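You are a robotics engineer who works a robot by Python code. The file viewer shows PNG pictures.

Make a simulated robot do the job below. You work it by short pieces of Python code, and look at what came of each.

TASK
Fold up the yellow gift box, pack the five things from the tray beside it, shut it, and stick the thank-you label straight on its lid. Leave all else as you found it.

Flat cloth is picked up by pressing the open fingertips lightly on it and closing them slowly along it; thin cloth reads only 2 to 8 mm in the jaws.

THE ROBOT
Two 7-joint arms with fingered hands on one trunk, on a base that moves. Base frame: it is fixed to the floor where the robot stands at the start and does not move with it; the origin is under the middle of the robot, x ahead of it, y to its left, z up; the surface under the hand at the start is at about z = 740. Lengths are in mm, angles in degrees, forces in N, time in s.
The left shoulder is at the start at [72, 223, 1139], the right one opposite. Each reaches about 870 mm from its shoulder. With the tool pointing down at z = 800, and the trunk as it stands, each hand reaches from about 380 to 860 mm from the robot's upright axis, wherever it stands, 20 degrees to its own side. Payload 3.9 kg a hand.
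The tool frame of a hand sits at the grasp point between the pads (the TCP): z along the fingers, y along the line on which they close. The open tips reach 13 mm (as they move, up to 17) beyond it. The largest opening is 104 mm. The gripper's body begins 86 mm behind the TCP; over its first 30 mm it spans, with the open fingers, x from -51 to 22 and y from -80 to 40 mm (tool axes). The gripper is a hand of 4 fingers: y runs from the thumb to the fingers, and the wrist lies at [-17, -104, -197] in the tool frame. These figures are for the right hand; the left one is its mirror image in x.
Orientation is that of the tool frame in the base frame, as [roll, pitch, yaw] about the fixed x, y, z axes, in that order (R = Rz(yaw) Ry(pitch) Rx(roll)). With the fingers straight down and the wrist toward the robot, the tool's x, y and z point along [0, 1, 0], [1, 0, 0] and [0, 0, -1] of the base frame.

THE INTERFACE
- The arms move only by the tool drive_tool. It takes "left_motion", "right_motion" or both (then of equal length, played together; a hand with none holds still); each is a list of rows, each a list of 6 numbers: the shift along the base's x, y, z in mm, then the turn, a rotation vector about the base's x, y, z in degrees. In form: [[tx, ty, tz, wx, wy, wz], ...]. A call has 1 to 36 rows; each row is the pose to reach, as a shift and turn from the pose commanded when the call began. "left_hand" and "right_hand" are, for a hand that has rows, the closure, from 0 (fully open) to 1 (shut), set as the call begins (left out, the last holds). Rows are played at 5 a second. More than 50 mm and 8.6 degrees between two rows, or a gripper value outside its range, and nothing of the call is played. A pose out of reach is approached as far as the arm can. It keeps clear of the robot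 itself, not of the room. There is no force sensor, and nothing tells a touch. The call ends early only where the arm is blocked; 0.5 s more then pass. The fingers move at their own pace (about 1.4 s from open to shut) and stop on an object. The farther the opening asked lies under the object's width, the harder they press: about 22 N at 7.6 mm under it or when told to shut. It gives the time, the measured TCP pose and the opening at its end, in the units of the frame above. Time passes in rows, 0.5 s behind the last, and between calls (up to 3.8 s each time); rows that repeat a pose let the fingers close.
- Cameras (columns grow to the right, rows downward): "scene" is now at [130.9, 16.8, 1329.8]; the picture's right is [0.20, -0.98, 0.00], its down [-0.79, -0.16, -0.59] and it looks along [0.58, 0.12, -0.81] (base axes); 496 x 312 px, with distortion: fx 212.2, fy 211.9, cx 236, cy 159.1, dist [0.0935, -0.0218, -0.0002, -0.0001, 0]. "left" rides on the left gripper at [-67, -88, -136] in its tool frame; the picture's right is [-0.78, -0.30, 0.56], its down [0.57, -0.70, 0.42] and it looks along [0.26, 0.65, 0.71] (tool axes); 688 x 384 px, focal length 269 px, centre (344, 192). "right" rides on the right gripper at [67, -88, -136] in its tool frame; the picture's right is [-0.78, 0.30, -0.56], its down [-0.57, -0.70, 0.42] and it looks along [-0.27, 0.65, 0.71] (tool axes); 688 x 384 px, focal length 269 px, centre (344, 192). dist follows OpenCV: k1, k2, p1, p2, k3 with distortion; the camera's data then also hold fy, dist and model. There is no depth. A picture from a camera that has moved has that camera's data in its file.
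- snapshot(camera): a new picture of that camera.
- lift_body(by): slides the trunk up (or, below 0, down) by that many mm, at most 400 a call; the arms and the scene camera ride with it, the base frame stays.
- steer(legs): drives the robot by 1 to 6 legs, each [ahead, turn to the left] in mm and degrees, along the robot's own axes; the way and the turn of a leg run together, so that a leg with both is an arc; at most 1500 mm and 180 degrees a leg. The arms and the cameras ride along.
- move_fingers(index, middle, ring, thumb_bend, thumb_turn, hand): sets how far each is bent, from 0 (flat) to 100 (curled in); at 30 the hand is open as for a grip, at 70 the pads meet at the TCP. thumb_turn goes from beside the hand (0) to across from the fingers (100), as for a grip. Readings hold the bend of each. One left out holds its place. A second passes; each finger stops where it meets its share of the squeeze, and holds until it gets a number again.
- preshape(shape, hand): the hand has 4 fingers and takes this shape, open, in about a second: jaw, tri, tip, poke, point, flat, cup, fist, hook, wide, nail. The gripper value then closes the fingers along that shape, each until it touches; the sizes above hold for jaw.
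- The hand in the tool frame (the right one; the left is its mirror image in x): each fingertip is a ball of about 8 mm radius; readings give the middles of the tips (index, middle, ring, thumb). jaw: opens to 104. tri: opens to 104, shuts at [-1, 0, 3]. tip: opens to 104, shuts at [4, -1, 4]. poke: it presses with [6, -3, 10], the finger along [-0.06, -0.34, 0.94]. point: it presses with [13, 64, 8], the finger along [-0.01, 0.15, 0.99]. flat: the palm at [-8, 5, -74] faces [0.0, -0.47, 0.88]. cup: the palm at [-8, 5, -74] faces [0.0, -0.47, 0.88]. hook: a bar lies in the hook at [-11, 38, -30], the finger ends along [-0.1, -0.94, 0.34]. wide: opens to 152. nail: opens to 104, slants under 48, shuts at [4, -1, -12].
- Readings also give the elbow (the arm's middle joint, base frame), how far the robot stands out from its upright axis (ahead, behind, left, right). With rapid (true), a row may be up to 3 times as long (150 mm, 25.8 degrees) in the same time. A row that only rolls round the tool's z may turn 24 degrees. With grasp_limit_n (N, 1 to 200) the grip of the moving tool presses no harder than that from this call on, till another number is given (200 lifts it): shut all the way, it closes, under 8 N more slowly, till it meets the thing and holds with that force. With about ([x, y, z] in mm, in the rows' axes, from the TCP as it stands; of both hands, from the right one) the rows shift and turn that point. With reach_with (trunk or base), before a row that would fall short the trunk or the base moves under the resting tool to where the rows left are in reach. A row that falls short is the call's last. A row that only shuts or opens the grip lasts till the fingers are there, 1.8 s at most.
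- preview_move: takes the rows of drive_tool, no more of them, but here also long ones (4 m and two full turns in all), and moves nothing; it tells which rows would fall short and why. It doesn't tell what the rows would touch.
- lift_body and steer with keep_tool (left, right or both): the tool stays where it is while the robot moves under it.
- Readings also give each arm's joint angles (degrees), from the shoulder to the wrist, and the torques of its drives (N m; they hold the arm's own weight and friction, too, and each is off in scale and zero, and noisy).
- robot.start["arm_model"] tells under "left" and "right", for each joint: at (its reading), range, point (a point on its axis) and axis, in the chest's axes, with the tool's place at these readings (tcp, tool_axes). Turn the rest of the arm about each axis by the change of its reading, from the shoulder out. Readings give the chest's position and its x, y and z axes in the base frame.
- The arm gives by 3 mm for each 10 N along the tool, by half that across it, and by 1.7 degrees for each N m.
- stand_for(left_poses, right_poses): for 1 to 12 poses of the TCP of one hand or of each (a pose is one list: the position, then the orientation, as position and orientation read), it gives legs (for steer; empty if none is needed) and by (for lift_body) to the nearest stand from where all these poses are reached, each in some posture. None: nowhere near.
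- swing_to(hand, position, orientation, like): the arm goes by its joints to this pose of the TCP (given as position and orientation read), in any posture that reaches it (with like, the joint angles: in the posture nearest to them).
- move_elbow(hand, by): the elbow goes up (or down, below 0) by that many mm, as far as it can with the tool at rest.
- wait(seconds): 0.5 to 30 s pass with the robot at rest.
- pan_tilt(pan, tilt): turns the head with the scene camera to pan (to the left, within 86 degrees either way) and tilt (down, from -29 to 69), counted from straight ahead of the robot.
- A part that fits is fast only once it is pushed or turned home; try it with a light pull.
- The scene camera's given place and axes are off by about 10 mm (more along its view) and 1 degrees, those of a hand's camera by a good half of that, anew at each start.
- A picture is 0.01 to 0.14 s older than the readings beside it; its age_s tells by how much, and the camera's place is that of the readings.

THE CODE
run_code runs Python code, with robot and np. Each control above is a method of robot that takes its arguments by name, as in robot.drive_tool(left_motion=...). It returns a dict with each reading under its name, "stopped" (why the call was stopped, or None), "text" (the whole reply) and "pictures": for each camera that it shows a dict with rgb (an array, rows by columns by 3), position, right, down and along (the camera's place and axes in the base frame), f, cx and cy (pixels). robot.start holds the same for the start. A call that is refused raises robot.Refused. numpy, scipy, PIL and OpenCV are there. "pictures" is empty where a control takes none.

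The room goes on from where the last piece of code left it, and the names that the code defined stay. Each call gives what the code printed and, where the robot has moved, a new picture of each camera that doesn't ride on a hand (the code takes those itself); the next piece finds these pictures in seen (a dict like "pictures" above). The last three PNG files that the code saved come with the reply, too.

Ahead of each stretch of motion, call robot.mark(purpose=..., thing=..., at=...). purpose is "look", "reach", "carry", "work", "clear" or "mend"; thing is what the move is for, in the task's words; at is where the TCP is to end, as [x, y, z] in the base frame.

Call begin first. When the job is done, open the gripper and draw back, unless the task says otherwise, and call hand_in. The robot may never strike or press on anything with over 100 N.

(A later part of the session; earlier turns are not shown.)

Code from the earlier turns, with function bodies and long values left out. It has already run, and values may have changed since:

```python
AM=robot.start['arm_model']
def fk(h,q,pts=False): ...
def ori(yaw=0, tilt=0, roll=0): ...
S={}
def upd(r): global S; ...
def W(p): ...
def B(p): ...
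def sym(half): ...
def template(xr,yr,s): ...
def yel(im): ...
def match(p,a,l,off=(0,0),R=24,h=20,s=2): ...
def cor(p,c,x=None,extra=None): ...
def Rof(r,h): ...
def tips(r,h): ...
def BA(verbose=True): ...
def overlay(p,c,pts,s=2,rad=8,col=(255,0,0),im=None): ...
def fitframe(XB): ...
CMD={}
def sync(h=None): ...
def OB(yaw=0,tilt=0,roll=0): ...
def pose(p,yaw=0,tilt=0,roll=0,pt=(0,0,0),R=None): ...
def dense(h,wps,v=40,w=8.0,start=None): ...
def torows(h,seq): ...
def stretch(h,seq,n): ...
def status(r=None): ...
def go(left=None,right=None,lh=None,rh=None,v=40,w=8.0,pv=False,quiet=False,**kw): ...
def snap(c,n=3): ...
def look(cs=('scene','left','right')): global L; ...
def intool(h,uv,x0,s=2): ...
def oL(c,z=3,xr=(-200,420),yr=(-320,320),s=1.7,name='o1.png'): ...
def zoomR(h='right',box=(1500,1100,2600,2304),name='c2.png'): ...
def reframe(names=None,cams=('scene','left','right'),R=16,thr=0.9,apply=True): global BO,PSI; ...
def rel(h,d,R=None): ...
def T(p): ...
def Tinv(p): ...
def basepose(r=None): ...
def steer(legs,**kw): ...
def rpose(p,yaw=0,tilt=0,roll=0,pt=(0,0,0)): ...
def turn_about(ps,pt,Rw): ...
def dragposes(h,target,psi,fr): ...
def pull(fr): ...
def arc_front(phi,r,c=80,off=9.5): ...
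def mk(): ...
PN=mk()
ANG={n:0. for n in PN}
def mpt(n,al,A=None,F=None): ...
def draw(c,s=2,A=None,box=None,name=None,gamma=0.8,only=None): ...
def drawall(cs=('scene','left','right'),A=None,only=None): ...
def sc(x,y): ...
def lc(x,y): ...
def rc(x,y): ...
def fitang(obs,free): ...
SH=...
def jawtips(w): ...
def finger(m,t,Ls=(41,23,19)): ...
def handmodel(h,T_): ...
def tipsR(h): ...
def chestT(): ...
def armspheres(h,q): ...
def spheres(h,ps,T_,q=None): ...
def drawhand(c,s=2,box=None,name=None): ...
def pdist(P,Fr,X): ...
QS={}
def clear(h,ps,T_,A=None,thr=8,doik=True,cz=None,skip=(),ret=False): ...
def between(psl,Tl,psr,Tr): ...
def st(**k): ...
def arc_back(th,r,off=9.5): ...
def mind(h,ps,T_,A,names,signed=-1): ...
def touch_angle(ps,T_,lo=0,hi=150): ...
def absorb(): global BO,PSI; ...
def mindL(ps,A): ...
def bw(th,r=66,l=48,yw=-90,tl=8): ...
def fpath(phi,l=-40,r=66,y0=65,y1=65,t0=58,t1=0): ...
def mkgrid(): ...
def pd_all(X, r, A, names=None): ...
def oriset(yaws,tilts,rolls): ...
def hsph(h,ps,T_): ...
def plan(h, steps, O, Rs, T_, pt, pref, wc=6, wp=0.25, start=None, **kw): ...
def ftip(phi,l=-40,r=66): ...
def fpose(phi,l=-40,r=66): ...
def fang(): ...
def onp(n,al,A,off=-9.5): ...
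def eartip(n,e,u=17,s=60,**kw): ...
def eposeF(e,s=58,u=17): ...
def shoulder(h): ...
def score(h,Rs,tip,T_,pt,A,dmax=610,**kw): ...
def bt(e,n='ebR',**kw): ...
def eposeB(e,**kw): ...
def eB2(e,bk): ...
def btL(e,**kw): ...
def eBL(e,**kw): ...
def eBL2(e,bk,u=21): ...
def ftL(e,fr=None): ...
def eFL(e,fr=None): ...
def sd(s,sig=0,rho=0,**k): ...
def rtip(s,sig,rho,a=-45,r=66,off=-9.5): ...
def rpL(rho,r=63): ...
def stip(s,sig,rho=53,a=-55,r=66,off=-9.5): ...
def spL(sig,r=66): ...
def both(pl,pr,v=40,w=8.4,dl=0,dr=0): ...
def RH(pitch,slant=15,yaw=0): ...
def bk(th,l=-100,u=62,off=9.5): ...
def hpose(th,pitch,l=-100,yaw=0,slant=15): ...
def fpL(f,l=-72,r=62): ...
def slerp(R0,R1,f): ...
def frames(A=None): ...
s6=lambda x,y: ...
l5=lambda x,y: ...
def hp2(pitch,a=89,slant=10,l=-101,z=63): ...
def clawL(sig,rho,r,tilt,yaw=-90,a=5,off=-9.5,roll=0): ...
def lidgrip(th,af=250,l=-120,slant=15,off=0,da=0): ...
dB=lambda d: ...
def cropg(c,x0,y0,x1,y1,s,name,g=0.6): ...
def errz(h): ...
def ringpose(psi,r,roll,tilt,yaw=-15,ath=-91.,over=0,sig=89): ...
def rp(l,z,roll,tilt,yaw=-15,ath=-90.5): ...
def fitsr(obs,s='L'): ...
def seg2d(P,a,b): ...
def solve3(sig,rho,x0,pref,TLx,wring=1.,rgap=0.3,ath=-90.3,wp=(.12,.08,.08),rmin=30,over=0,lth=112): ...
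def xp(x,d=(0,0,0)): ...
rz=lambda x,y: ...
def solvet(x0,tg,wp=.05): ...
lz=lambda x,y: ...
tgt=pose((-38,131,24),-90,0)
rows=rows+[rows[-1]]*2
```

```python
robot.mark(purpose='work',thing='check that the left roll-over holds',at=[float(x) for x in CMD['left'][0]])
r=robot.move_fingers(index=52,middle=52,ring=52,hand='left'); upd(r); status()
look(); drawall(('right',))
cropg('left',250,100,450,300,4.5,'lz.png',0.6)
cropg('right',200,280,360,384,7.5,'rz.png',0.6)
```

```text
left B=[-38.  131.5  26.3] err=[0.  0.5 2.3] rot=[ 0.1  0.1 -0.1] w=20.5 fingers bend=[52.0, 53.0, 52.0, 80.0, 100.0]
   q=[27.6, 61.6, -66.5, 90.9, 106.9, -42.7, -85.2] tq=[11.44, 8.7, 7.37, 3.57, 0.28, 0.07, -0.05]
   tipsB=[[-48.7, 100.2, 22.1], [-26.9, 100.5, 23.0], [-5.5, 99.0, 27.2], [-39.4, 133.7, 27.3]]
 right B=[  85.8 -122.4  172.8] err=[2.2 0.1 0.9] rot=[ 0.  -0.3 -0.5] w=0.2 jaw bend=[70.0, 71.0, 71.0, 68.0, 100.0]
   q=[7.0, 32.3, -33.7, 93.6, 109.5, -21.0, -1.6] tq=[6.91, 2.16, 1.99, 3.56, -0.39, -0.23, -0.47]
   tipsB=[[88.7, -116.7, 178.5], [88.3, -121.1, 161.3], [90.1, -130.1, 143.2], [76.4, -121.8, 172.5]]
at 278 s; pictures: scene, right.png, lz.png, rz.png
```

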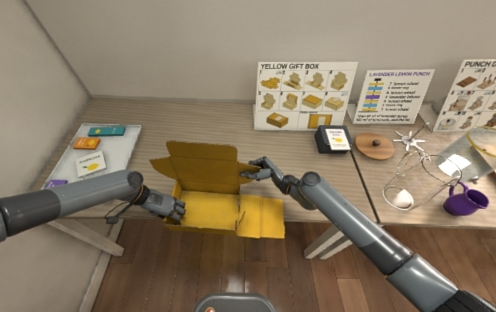

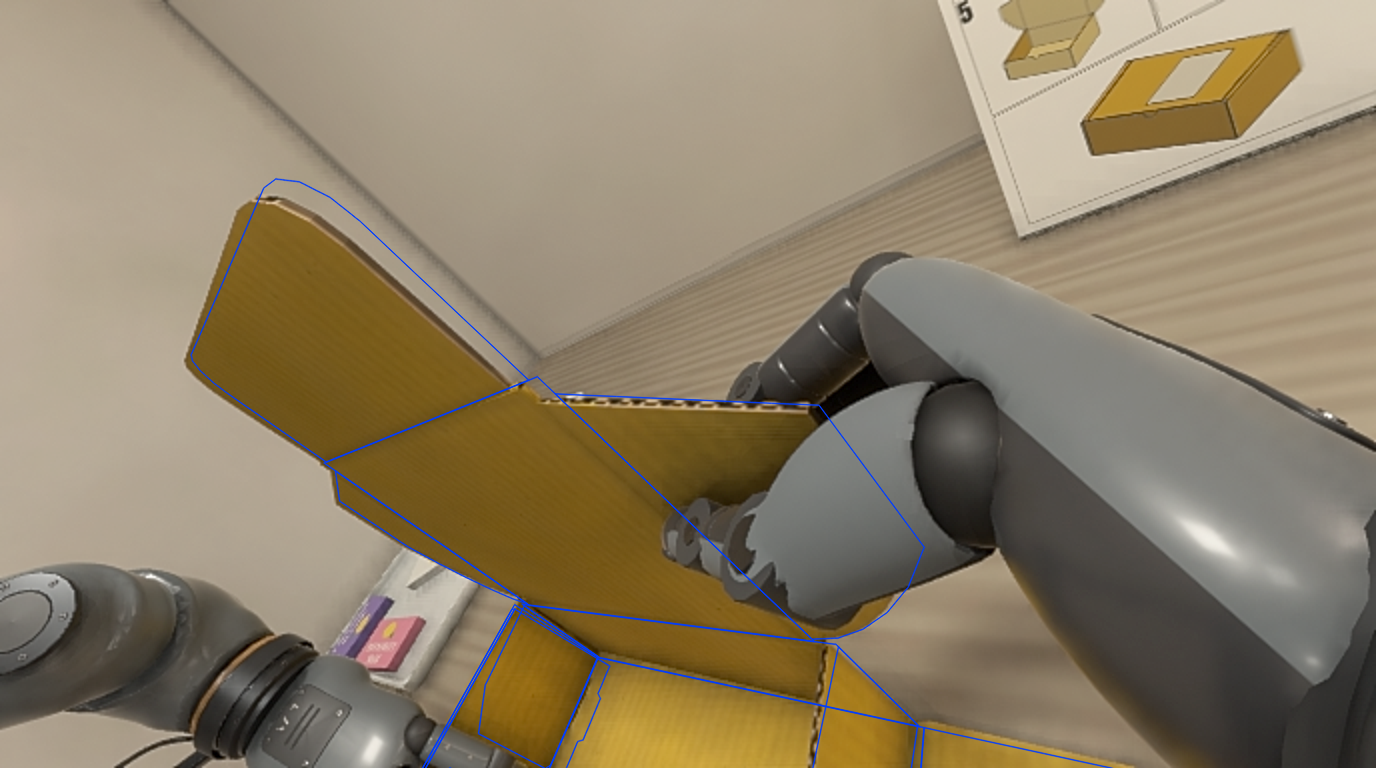

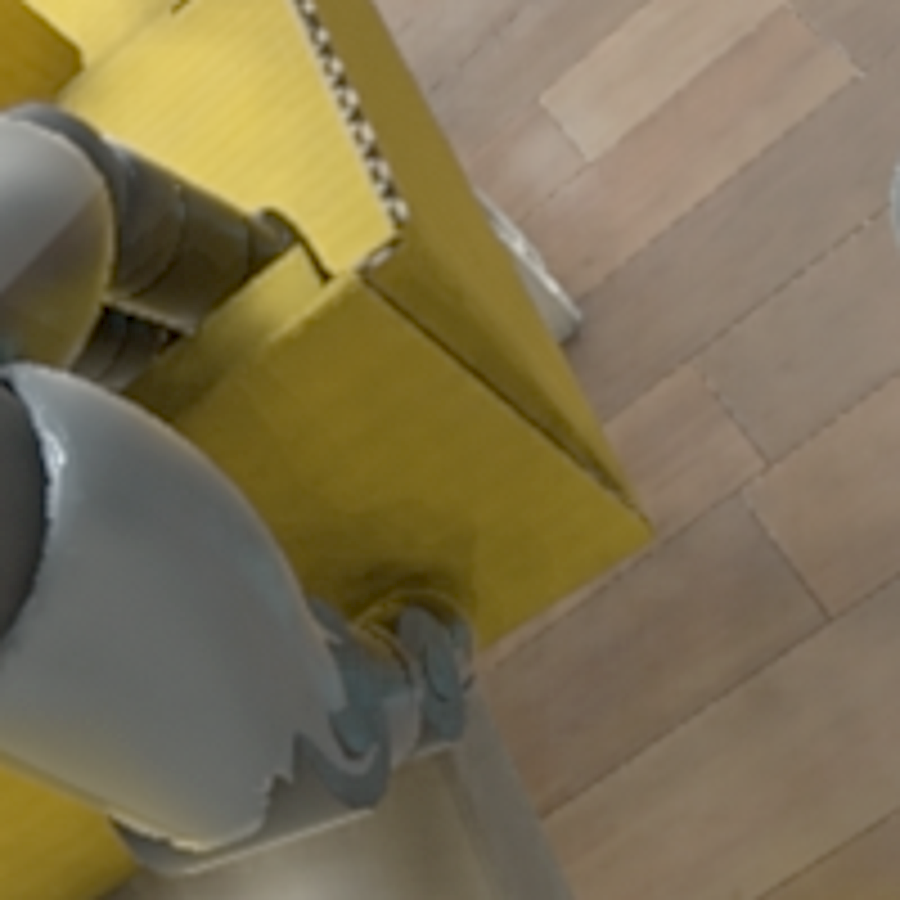

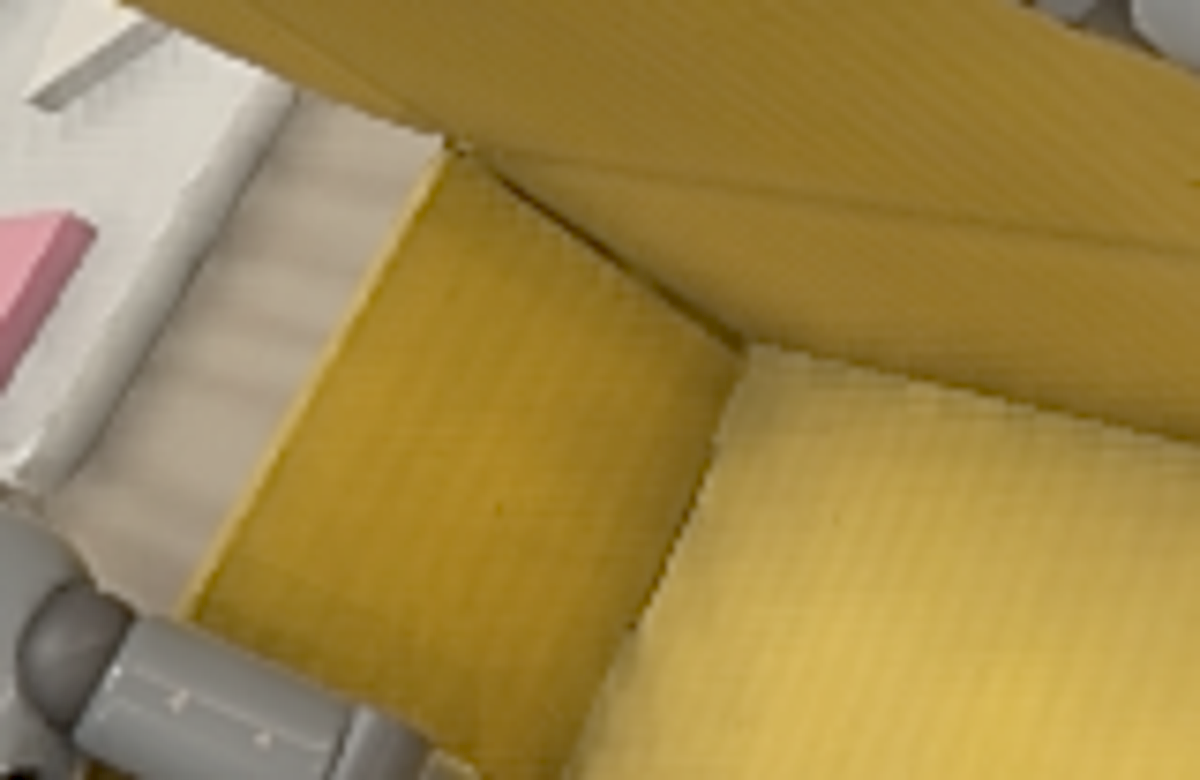

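```python
print('shoulders',B(shoulder('left')).round(),B(shoulder('right')).round(),'base',B(basepose()[0]).round())
print(S['left_fingertips'],S['right_fingertips'])
print(AM['right']['range'])
drawall(('scene','left'))
```

```text
shoulders [-374.   90.  591.] [-344. -355.  593.] base [-434. -137. -739.]
[[-10.7, 31.3, 4.2], [11.1, 31.0, 3.2], [32.5, 32.4, -1.0], [-1.4, -2.2, -1.0]] [[6.9, 3.3, 3.8], [-10.8, 2.5, 4.0], [-30.7, 3.5, -0.1], [0.1, -9.4, 1.3]]
[[-66.0, 170.0], [-23.0, 147.0], [-147.0, 147.0], [2.0, 144.0], [-164.0, 164.0], [-115.0, 115.0], [-172.0, 172.0]]
at 278 s; pictures: scene.png, left.png
```

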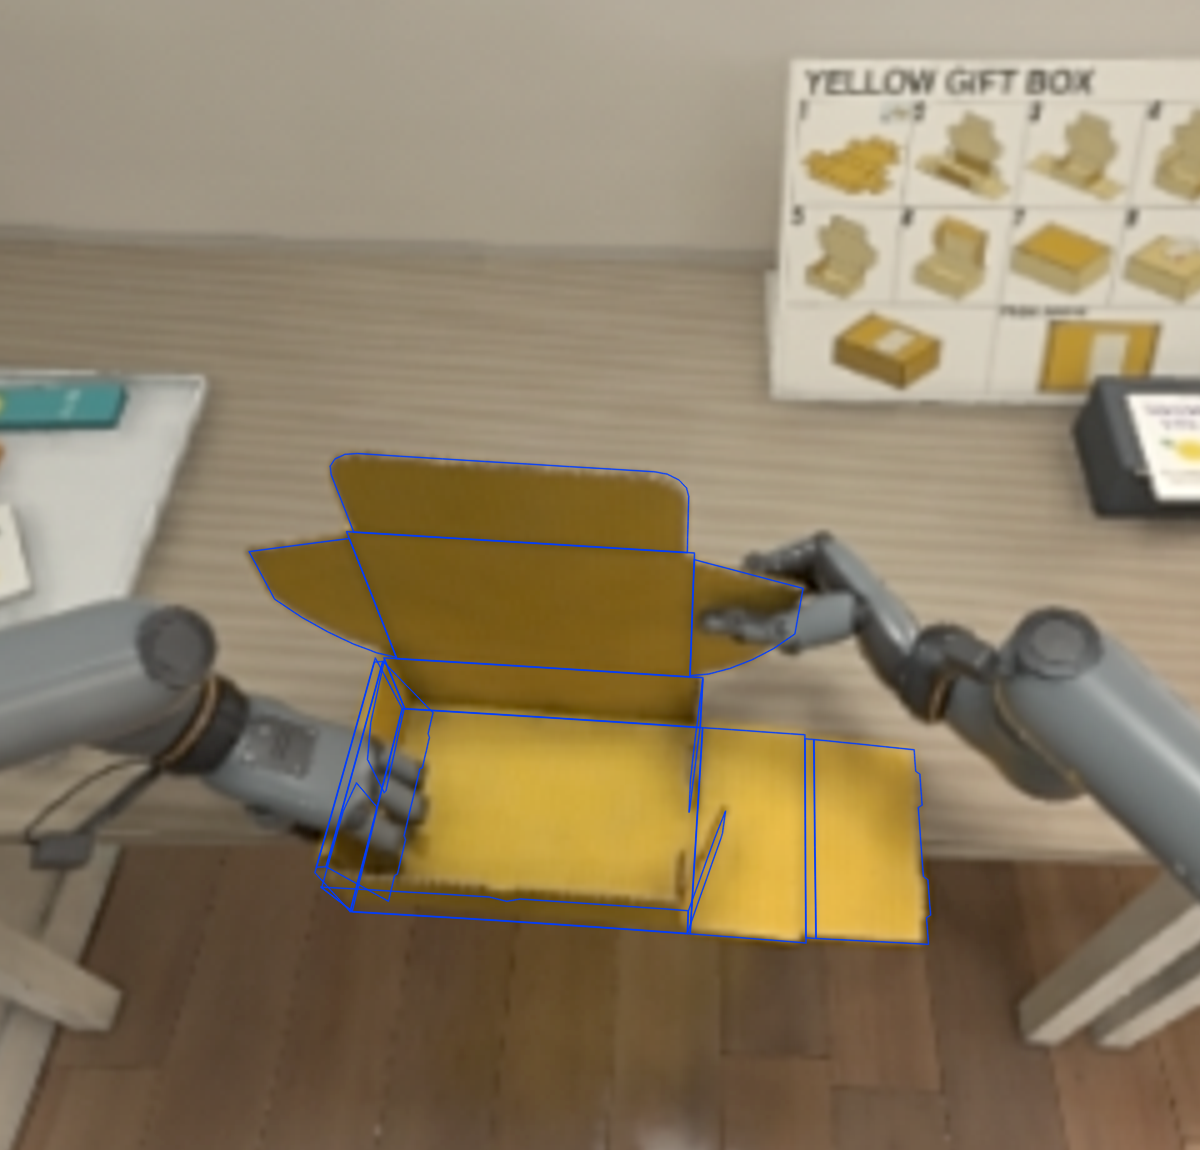

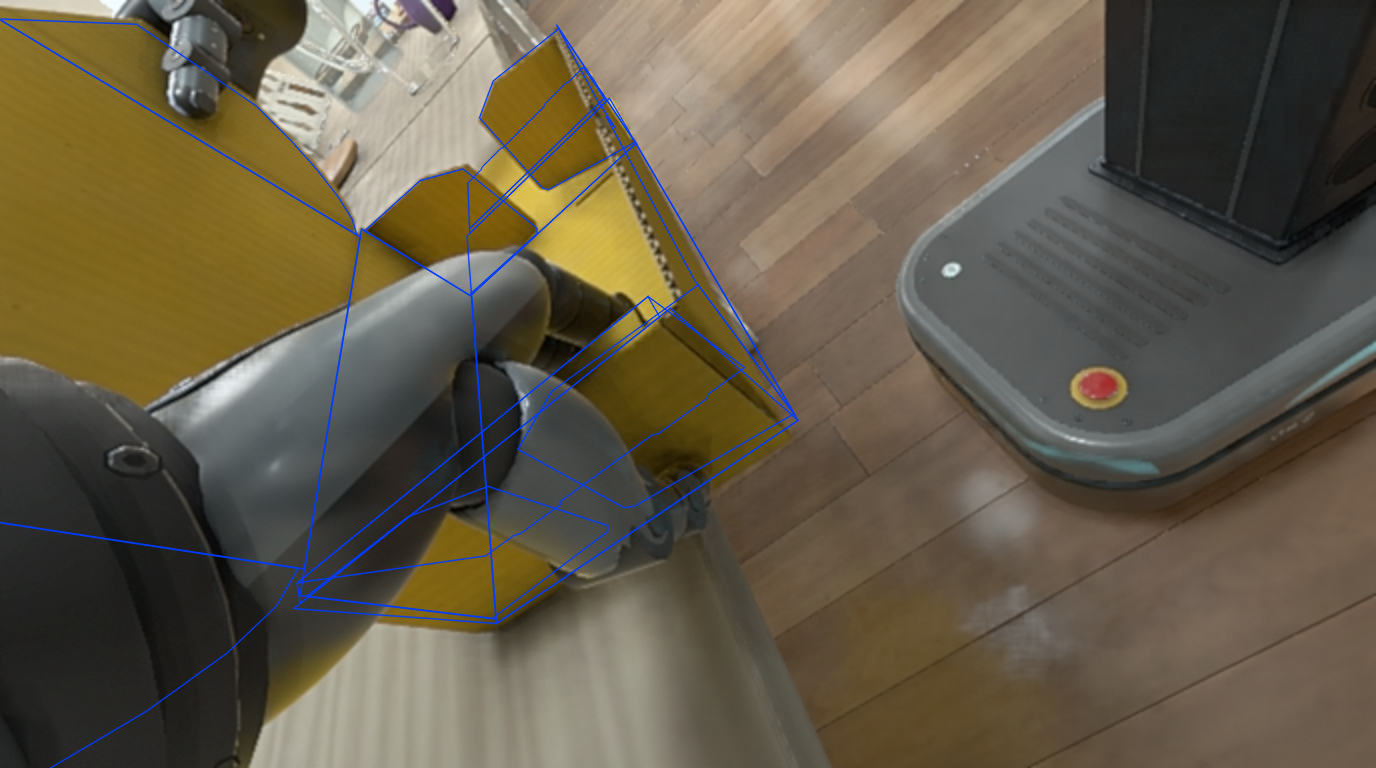

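```python
ANG.update(brL=90.,roL=90.,sideL=90.)
fitang([(lc(789,436),'sideL',(-79,121)),(lc(664,312),'sideL',(-79,201)),(lc(496,628),'sideL',(79,121)),(lc(558,32),'front',(-158,-118)),(lc(480,118),'efR',(-141,-191)),(lc(466,167),'ebR',(141,-191)),
 (sc(922,939),'roR',(-73,-286)),(sc(911,748),'roR',(73,-286)),(sc(689,930),'floor',(-79,-120)),(sc(250,551),'dustL',(281,179))],['da','dl','dpsi','front','efR','ebR','back'])
drawall(('scene','left'))
```

```text
{'da': 1.6, 'dl': 2.7, 'dpsi': -0.5, 'front': 84.8, 'efR': 70.2, 'ebR': 88.9, 'back': 90.0} res px [ 2.7 -2.8 -1.3  1.  -2.9  1.1 -1.5 -1.8  0.1  0.  -0.4  0.   0.3  1.2
  0.   0.4 -0.8  0.4 -1.   0.2]
at 278 s; pictures: scene.png, left.png
```

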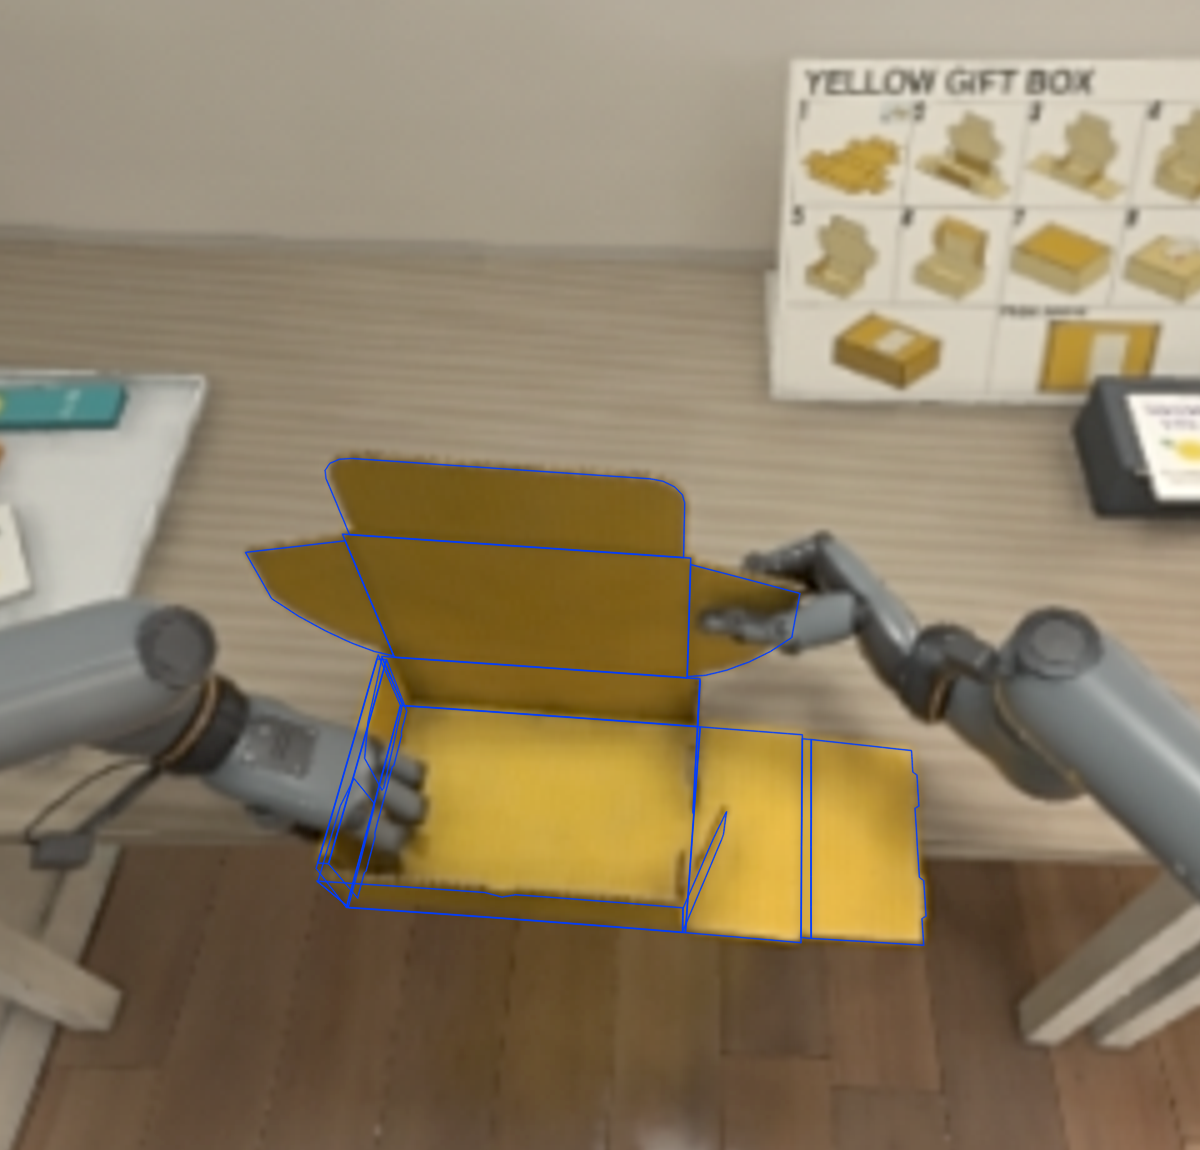

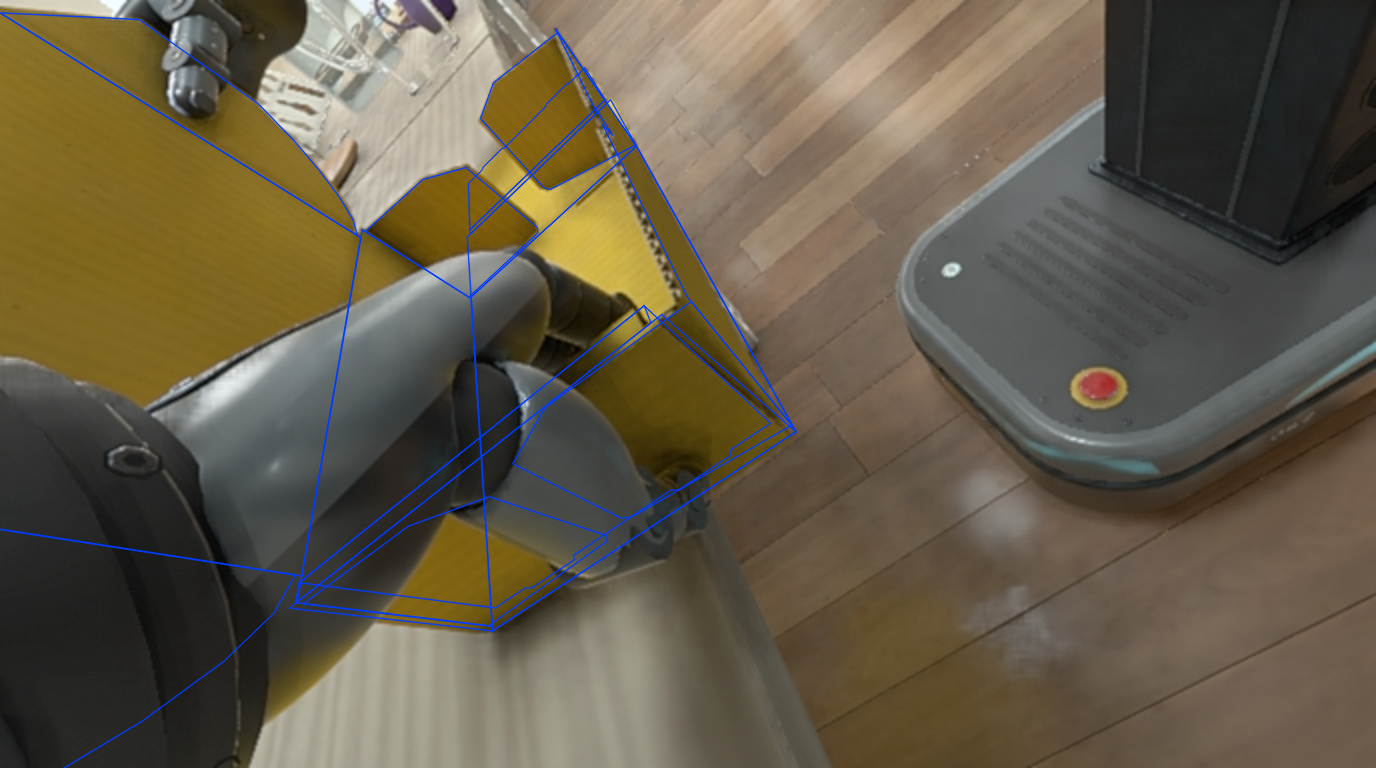

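```python
absorb()
print('table edge a at l=0,-290,-500:',[round(float(np.interp(286,[T(W((a,l,0)))[0] for a in(-100,100)],[-100,100])),1) for l in(0,-290,-500)])
JW=np.array(jawtips(48),float); JL=np.array(jawtips(70),float)
ANG.update(back=85.,front=85.)
holdL=pose((10,42,14),-90,0)
QS.clear(); print('hold',clear('left',holdL,JL,thr=12,cz=1329-110))
print('over',clear('left',pose((10,42,106),-90,0),JL,thr=12))
def eposeT(e,s=52,u=20,tilt=45,yaw=88): return pose(eartip('efR',e,u,s),yaw,tilt,0,pt=JW[3])
for e in(50,70,90,110,130,145,156):
    ps=eposeT(e); print(e,B(ps[0]).round(),clear('right',ps,JW,st(efR=max(e,70)),thr=10,cz=1219),between(holdL,JL,ps,JW))
HMr,HTr=handmodel('right',JW); HTr=np.array(HTr); FI=np.array([t[:-1] in('index','middle','ring') for t in HTr])
def jawR(sig,rho,tilt,yaw=90,a=-10,r=55,off=0):
    A=sd('R',sig,rho); F=frames(A); R=ori(yaw,tilt,0); n=-F['roR'][0][:,2]; h2=mpt('roR',(0,-208),F=F); e=mpt('roR',(0,-286),F=F)-h2; e/=np.linalg.norm(e)
    X=HMr[FI,:3]@R.T; d=X@n-HMr[FI,3]; w=np.exp(-(d-d.min())/2); c=(X*w[:,None]).sum(0)/w.sum()
    p=h2+n*(1.5+off-d.min())+e*(r-c@e); p[0]=a
    return pose(p,yaw,tilt,0)
QS.clear()
for k in[(-8,0,62,82,-58,58),(0,0,62,82,-58,58),(15,0,62,82,-58,58),(30,0,62,83,-58,58),(45,0,60,85,-50,58),(60,0,58,87,-38,58),(75,0,56,89,-24,58),(88,0,54,90,-10,58),(88,20,50,90,-10,58),(88,40,45,90,-10,55),(88,60,40,90,-10,52),(88,75,33,90,-10,48),(88,92,24,90,-10,44)]:
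    ps=jawR(*k); print(k[:3],B(ps[0]).round(),'thumb',B(ps[0]+ps[1]@JW[3]).round(),clear('right',ps,JW,sd('R',k[0],k[1],efR=89),thr=10,cz=1219),between(holdL,JL,ps,JW))
```

```text
box T [305.  440.3 739. ] -3.4
table edge a at l=0,-290,-500: [-19.1, -1.9, 10.5]
hold ik0 el104 w-45 floor+indexT:-1 floor+middleT:-1 TABLE indexT:2
over ik0 el101 w-45 
50 [ -47. -139.   49.] ik0 el103 w-56 efR+indexM:4 efR+indexT:4 hands indexP/ringT:92
70 [ -35. -125.   50.] ik0 el101 w-56 efR-thumbT:-0 hands indexP/middleT:76
90 [ -28. -107.   50.] ik0 el100 w-56 efR-thumbT:-0 hands indexP/middleT:58
110 [-28. -89.  50.] ik0 el100 w-55 efR-thumbT:-0 hands indexP/middleT:41
130 [-35. -71.  50.] ik0 el100 w-55 efR-thumbT:-0 hands indexP/ringT:27
145 [-43. -60.  49.] ik0 el101 w-56 efR-thumbT:-0 efR-thumbP:9 hands indexP/ringT:18
156 [-51. -54.  48.] ik0 el102 w-57 efR-thumbT:0 efR-thumbP:6 hands indexP/ringT:15
(-8, 0, 62) [ -58. -211.  -97.] thumb [ -60. -225. -126.] ik0 el23 w-98 roR-palm:-1 roR-middleP:-0 TABLE forearm:-4 hands indexT/middleT:198
(0, 0, 62) [ -58. -220.  -77.] thumb [ -60. -233. -106.] ik0 el47 w-102 roR-palm:-0 roR-middleP:0 TABLE forearm:6 hands indexM/middleT:197
(15, 0, 62) [ -58. -246.  -33.] thumb [ -60. -259.  -62.] ik0 el66 w-103 roR-indexM:-0 roR-indexP:-0 hands indexM/middleT:211
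(30, 0, 62) [ -58. -246.    7.] thumb [ -60. -259.  -22.] ik0 el79 w-105 roR-indexM:0 roR-indexP:0 hands indexP/middleT:206
(45, 0, 60) [ -50. -235.   47.] thumb [ -51. -249.   19.] ik0 el90 w-104 roR-indexM:-0 roR-indexT:-0 hands indexP/middleT:193
(60, 0, 58) [ -38. -216.   83.] thumb [ -39. -232.   54.] ik0 el98 w-102 roR-indexM:-0 roR-indexT:-0 hands indexP/middleT:179
(75, 0, 56) [ -24. -187.  108.] thumb [ -24. -204.   81.] ik0 el102 w-99 roR-indexT:-0 roR-middleT:0 hands indexP/middleT:158
(88, 0, 54) [ -10. -158.  121.] thumb [ -10. -175.   94.] ik0 el103 w-96 roR-indexT:0 roR-middleT:0 hands indexP/middleT:134
(88, 20, 50) [ -10. -138.  126.] thumb [ -10. -157.  100.] ik0 el107 w-94 roR-indexT:-0 roR-middleT:-0 hands palm/middleT:116
(88, 40, 45) [ -10. -121.  119.] thumb [ -10. -142.   95.] ik0 el108 w-92 roR-indexT:-0 roR-middleT:-0 hands palm/middleT:95
(88, 60, 40) [ -10. -109.  107.] thumb [ -10. -132.   85.] ik0 el108 w-90 efR-thumbT:9 sideR-thumbT:-1 brR-thumbT:-1 roR-middleT:0 roR-indexT:0 hands indexP/middleT:77
(88, 75, 33) [ -10. -106.   98.] thumb [ -10. -131.   79.] ik0 el110 w-89 efR-thumbT:5 sideR-thumbT:-2 brR-thumbT:-1 roR-indexT:-0 roR-middleT:-0 hands indexP/middleT:68
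(88, 92, 24) [ -10. -106.   88.] thumb [ -10. -134.   73.] ik0 el111 w-90 efR-thumbT:5 sideR-thumbT:1 brR-thumbT:5 roR-indexT:0 roR-middleT:0 hands indexP/middleT:60
at 278 s; pictures: none, as the robot has not moved
```

```python
from scipy.optimize import brentq
def jawE(sig,tilt,yaw,a,lead,T_=JW,off=0,rho=0):
    # leading fingertip centre at flap coordinate r=lead; slide along flap normal until hand touches the flap polygon
    HM,HT=handmodel('right',T_); A=sd('R',sig,rho); F=frames(A); R=ori(yaw,tilt,0); n=-F['roR'][0][:,2]; h2=mpt('roR',(0,-208),F=F); e=mpt('roR',(0,-286),F=F)-h2; e/=np.linalg.norm(e)
    X=HM[:,:3]@R.T; FI=np.array([t[:-1] in('index','middle') for t in HT]); rmin=(X[FI]@e).min()
    def P(d):
        p=h2+n*d+e*(lead-rmin); p[0]=a; return p
    g=lambda d: pdist(PN['roR'],F['roR'],np.c_[X+P(d),HM[:,3]])[0].min()-off
    d=200
    while g(d)>0: d-=2
    return pose(P(brentq(g,d,d+2)),yaw,tilt,0)
def joints(h,cz=None):
    o,Rch=chestT(); o=o.copy()
    if cz: o[2]=cz
    P,Q,pts=fk(h,QS[h],True); return B(np.array(pts)@Rch.T+o).round()
QS.clear()
for e in (156,100,50): clear('right',eposeT(e),JW,cz=1219)
for k in[(0,50,80,-54,56),(15,52,80,-54,55),(30,54,82,-54,54),(45,55,84,-48,53),(60,55,86,-37,52),(75,54,88,-24,52)]:
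    ps=jawE(*k); print(k[:2],B(ps[0]).round(),'thumb',B(ps[0]+ps[1]@JW[3]).round(),clear('right',ps,JW,sd('R',k[0],0,efR=89),thr=14,cz=1219),QS['right'].round())
    if k[0]==0: print(joints('right',1219))
print(B(Tinv(np.array([286,-143,0.]))), B(np.array(S['right_elbow'])) if 'right_elbow' in S else [k for k in S])
cropg('scene',290,190,400,280,9,'leg.png',0.7)
```

```text
(0, 50) [ -54. -291.  -70.] thumb [ -57. -309.  -96.] ik0 el64 w-79 roR-indexP:0 roR-middleP:0 TABLE ringT:8 [  -2.   29.  -13.   64.  126.  -79. -121.]
[[-355. -292.  480.]
 [-352. -362.  480.]
 [-352. -404.  405.]
 [-325. -496.  224.]
 [-244. -512.  147.]
 [ -75. -508.  -24.]
 [ -66. -454.  -27.]]
(15, 52) [ -54. -294.  -21.] thumb [ -57. -312.  -48.] ik0 el77 w-77 roR-indexM:-0 roR-indexP:-0 TABLE ringT:9 [  -8.   34.  -11.   77.  129.  -77. -114.]
(30, 54) [ -54. -281.   27.] thumb [ -56. -298.   -0.] ik0 el88 w-75 roR-indexM:-0 roR-middleM:1 [ -10.   36.  -10.   88.  131.  -75. -109.]
(45, 55) [ -48. -256.   65.] thumb [ -50. -273.   38.] ik0 el95 w-72 roR-indexM:-0 roR-indexT:0 [ -10.   38.  -11.   95.  131.  -72. -103.]
(60, 55) [ -37. -224.   93.] thumb [ -38. -241.   66.] ik0 el100 w-69 roR-indexM:-0 roR-indexT:-0 [ -8.  38. -13. 100. 130. -69. -98.]
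(75, 54) [ -24. -189.  111.] thumb [ -25. -206.   84.] ik0 el103 w-65 roR-indexT:-0 roR-middleT:1 [ -3.  37. -17. 103. 127. -65. -93.]
[  15.41501423 -583.39928304 -739.        ] [-282.04151041 -496.99564108  344.2       ]
at 278 s; pictures: leg.png
```

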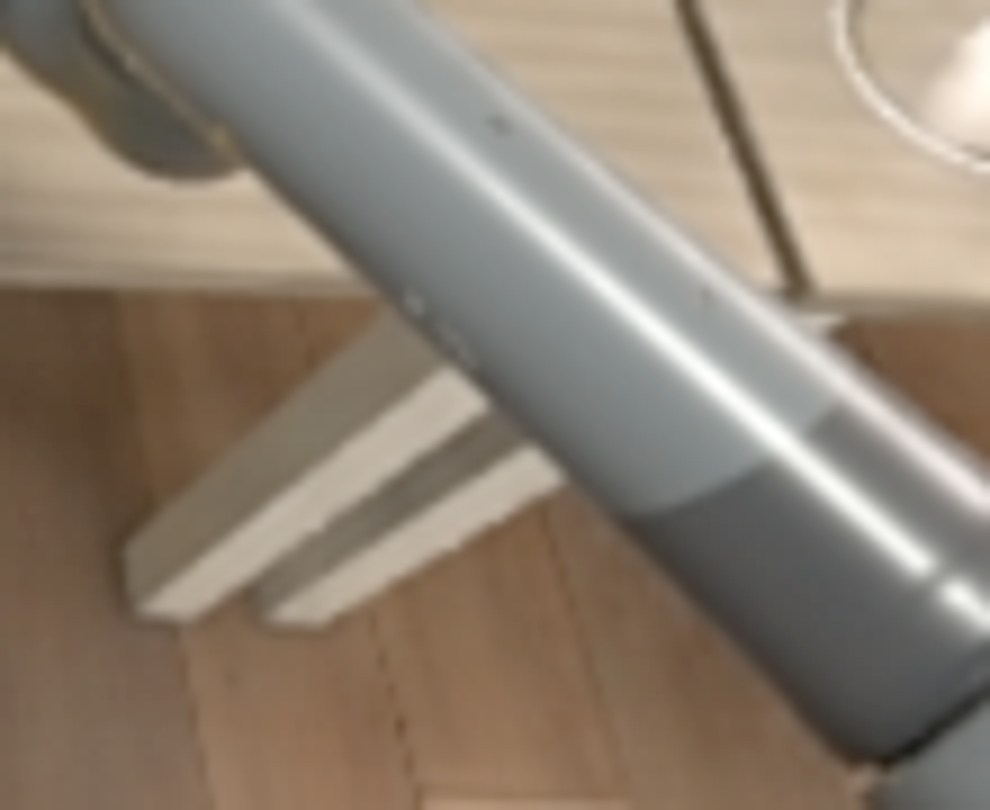

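```python
def chk(h,seq,T_,A=None,thr=8,step=1,cz=None):
    for i,ps in list(enumerate(seq))[::step]:
        s=clear(h,ps,T_,A,thr=thr,doik=False)
        if s: print(' ',h,i,B(ps[0]).round(),s)
def up(ps,d): return (ps[0]+dB(d),ps[1])
l0=CMD['left']; r0=CMD['right']
print(B(l0[0]),B(r0[0]))
pl1=[up(l0,(0,-3,20)),up(l0,(5,-8,92))]
pr1=[up(r0,(6,-80,4))]
sl,sr=both(pl1,pr1,v=35,dl=2,dr=4)
chk('left',sl,JL,thr=10); chk('right',sr[4:],SH['jaw'],thr=10)
e0=up(eposeT(48),(0,0,110))
s2=dense('right',[(W((20,-200,170)),slerp(r0[1],e0[1],.5)),e0],40,8.4,start=pr1[0]); chk('right',s2,SH['jaw'],thr=15); print(len(s2))
s3=dense('left',[pose((10,42,130),-90,0)],40,8.4,start=pl1[-1]); chk('left',s3,JL,thr=15)
print(between(s3[-1],JL,s2[-1],JW))
```

```text
[-40.7637608  127.90185319  24.        ] [  83.08842906 -124.50531775  171.868     ]
  left 0 [-41. 128.  24.] floor+indexT:9 floor+middleT:9
  left 1 [-41. 128.  24.] floor+indexT:9 floor+middleT:9
  right 1 [  66. -203.  174.] dustR-indexT:13
  right 2 [  55. -202.  173.] dustR-indexT:-4 dustR-middleT:9
  right 3 [  43. -202.  172.] dustR-middleT:-6 dustR+indexT:0
  right 4 [  32. -201.  171.] dustR-ringT:-1 dustR+middleT:2
  right 5 [  20. -200.  170.] dustR+ringT:-0 dustR+ringM:11
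  right 6 [   9. -190.  168.] dustR+ringT:14 dustR+ringM:14
12
hands indexP/ringT:92
at 278 s; pictures: none, as the robot has not moved
```

```python
pr1=[up(r0,(6,-102,4))]
sl,sr=both(pl1,pr1,v=38,dl=2,dr=3)
w2=[(W((10,-215,168)),slerp(r0[1],e0[1],.5)),e0]
chk('right',dense('right',w2,40,8.4,start=pr1[0]),SH['jaw'],thr=12)
robot.mark(purpose='clear',thing='left wall and lid of the gift box',at=[float(x) for x in pl1[-1][0]])
go(left=sl,right=sr,lh=0.33,rh=0.0,v=50,w=8.55,quiet=True)
robot.mark(purpose='reach',thing='box floor and right front ear',at=[float(x) for x in eposeT(48)[0]])
go(left=[pose((10,42,130),-90,0)],right=w2,rh=0.54,v=40,w=8.4,quiet=True)
z0=S['chest position'][2]
r=upd(robot.lift_body(by=-110)); dz=S['chest position'][2]-z0; print(dz,r['stopped'])
for h in CMD: CMD[h]=(CMD[h][0]+[0,0,-110],CMD[h][1])
status(); look(); drawall()
```

```text
right 2 [  50. -221.  172.] dustR-indexT:8
  right 3 [  36. -219.  171.] dustR+middleT:9 dustR+indexT:12
-110.60000000000014 None
 left B=[ 8.9 42.8 22.8] err=[-1.1  0.8  2.8] rot=[ 0.   0.1 -0.2] w=69.2 jaw bend=[44.0, 44.0, 43.0, 43.0, 99.0]
   q=[40.0, 63.5, -68.5, 105.4, 98.9, -44.9, -61.1] tq=[11.71, 7.41, 8.36, 2.72, 0.02, 0.23, -0.15]
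   tipsB=[[-2.3, 0.3, 19.5], [20.2, 1.2, 18.2], [41.7, -0.8, 23.3], [9.8, 86.6, 19.6]]
 right B=[ -47.5 -139.3   45.9] err=[ 0.7  0.6 -2.6] rot=[ 0.2  0.1 -0. ] w=47.4 jaw bend=[52.0, 52.0, 51.0, 52.0, 100.0]
   q=[-5.8, 27.9, -21.6, 103.2, 106.2, -60.9, -89.0] tq=[7.79, 0.82, 2.47, 6.53, 0.99, -0.04, -0.18]
   tipsB=[[-56.6, -113.4, 65.9], [-35.0, -114.8, 65.3], [-15.0, -116.9, 68.0], [-48.5, -159.9, 21.0]]
at 287 s; pictures: scene, scene.png, left.png, right.png
```

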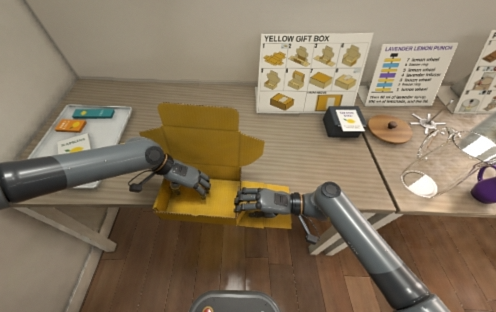

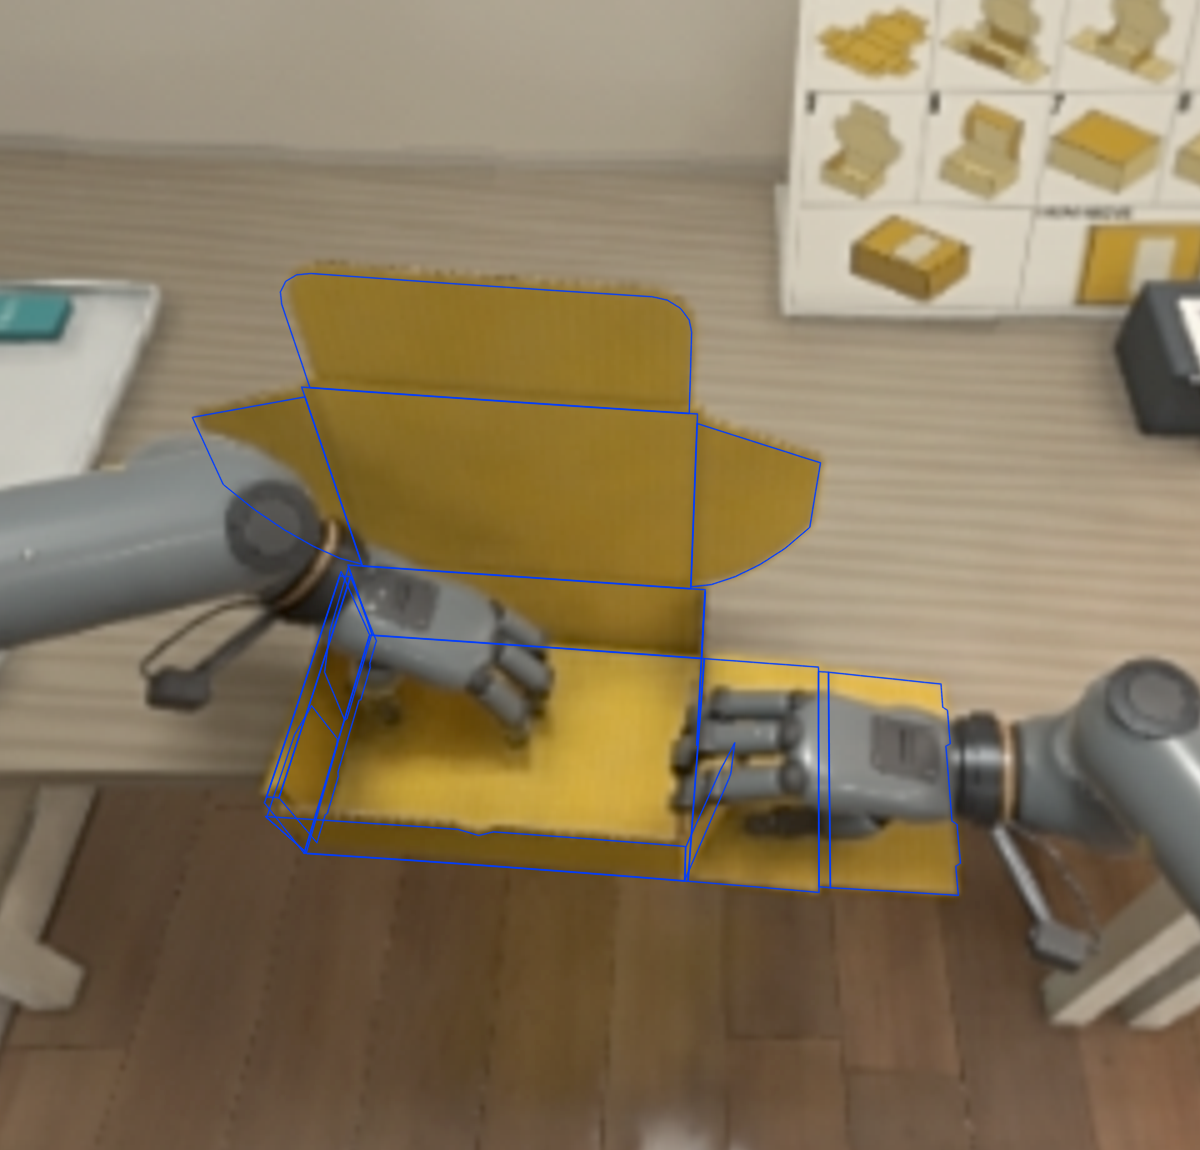

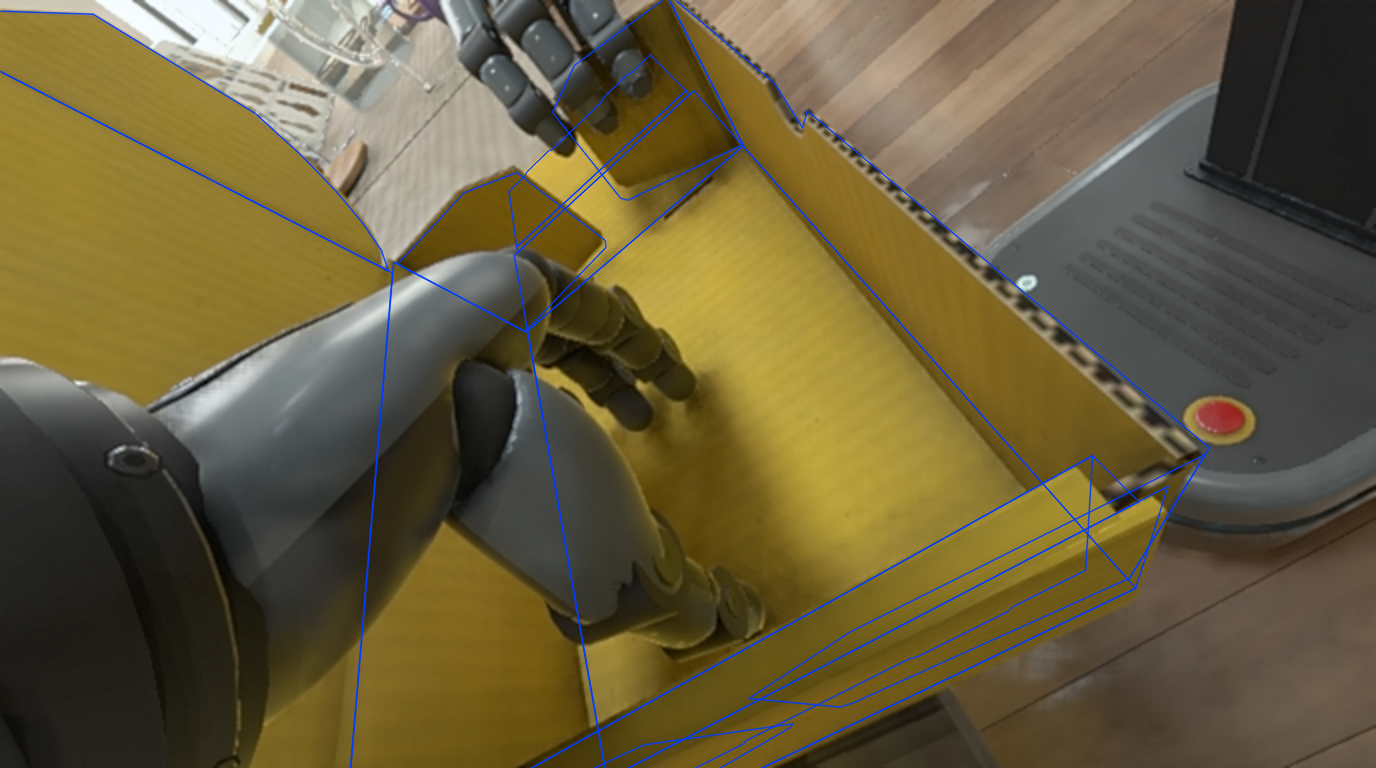

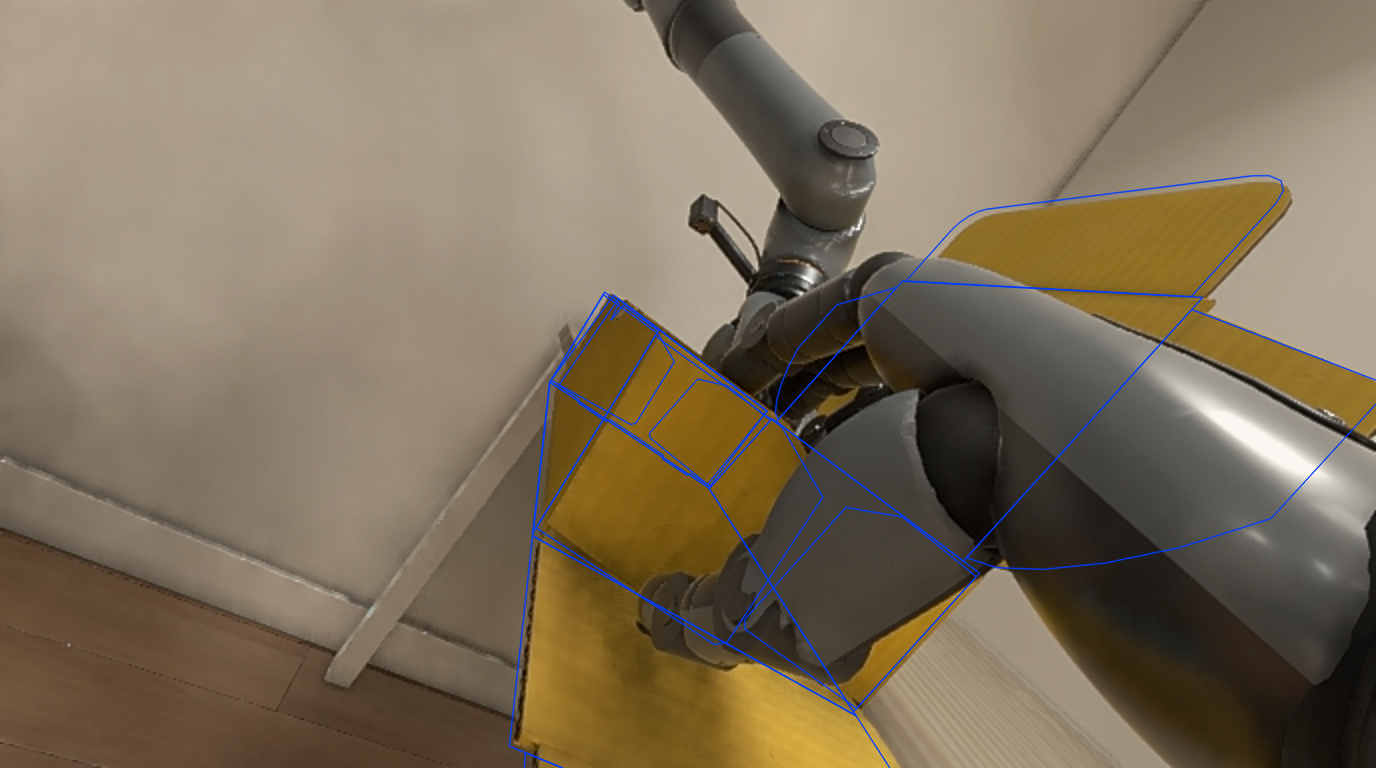

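```python
fitang([(lc(622,186),'efR',(-82,-190)),(lc(516,169),'ebR',(141,-191)),(lc(602,243),'ebR',(83,-190)),(lc(742,147),'floor',(-79,-120)),(lc(803,129),'front',(-148,0)),(lc(1205,452),'front',(-158,118)),
 (sc(957,893),'roR',(-73,-286)),(sc(941,684),'roR',(73,-286)),(sc(686,880),'floor',(-79,-120)),(sc(306,852),'floor',(-79,120)),(sc(197,412),'dustL',(281,179)),(sc(822,457),'dustR',(281,-179)),(rc(1215,302),'lid',(312,-108))],['da','dl','dpsi','front','efR','ebR','back'])
cropg('left',220,0,400,130,6,'lz.png',0.7)
cropg('left',440,190,640,330,6,'lz2.png',0.7)
```

```text
{'da': 2.3, 'dl': -1.1, 'dpsi': -0.8, 'front': 82.6, 'efR': 63.8, 'ebR': 88.6, 'back': 84.4} res px [ 0.   0.  -1.7  1.3  0.3 -1.  -0.3 -0.2  0.8 -1.  -0.5  0.   0.2  0.9
  0.6  0.4  0.3 -0.1 -0.1 -1.1  0.7 -0.7  0.5  0.6 -2.1  0.1]
at 287 s; pictures: lz.png, lz2.png
```

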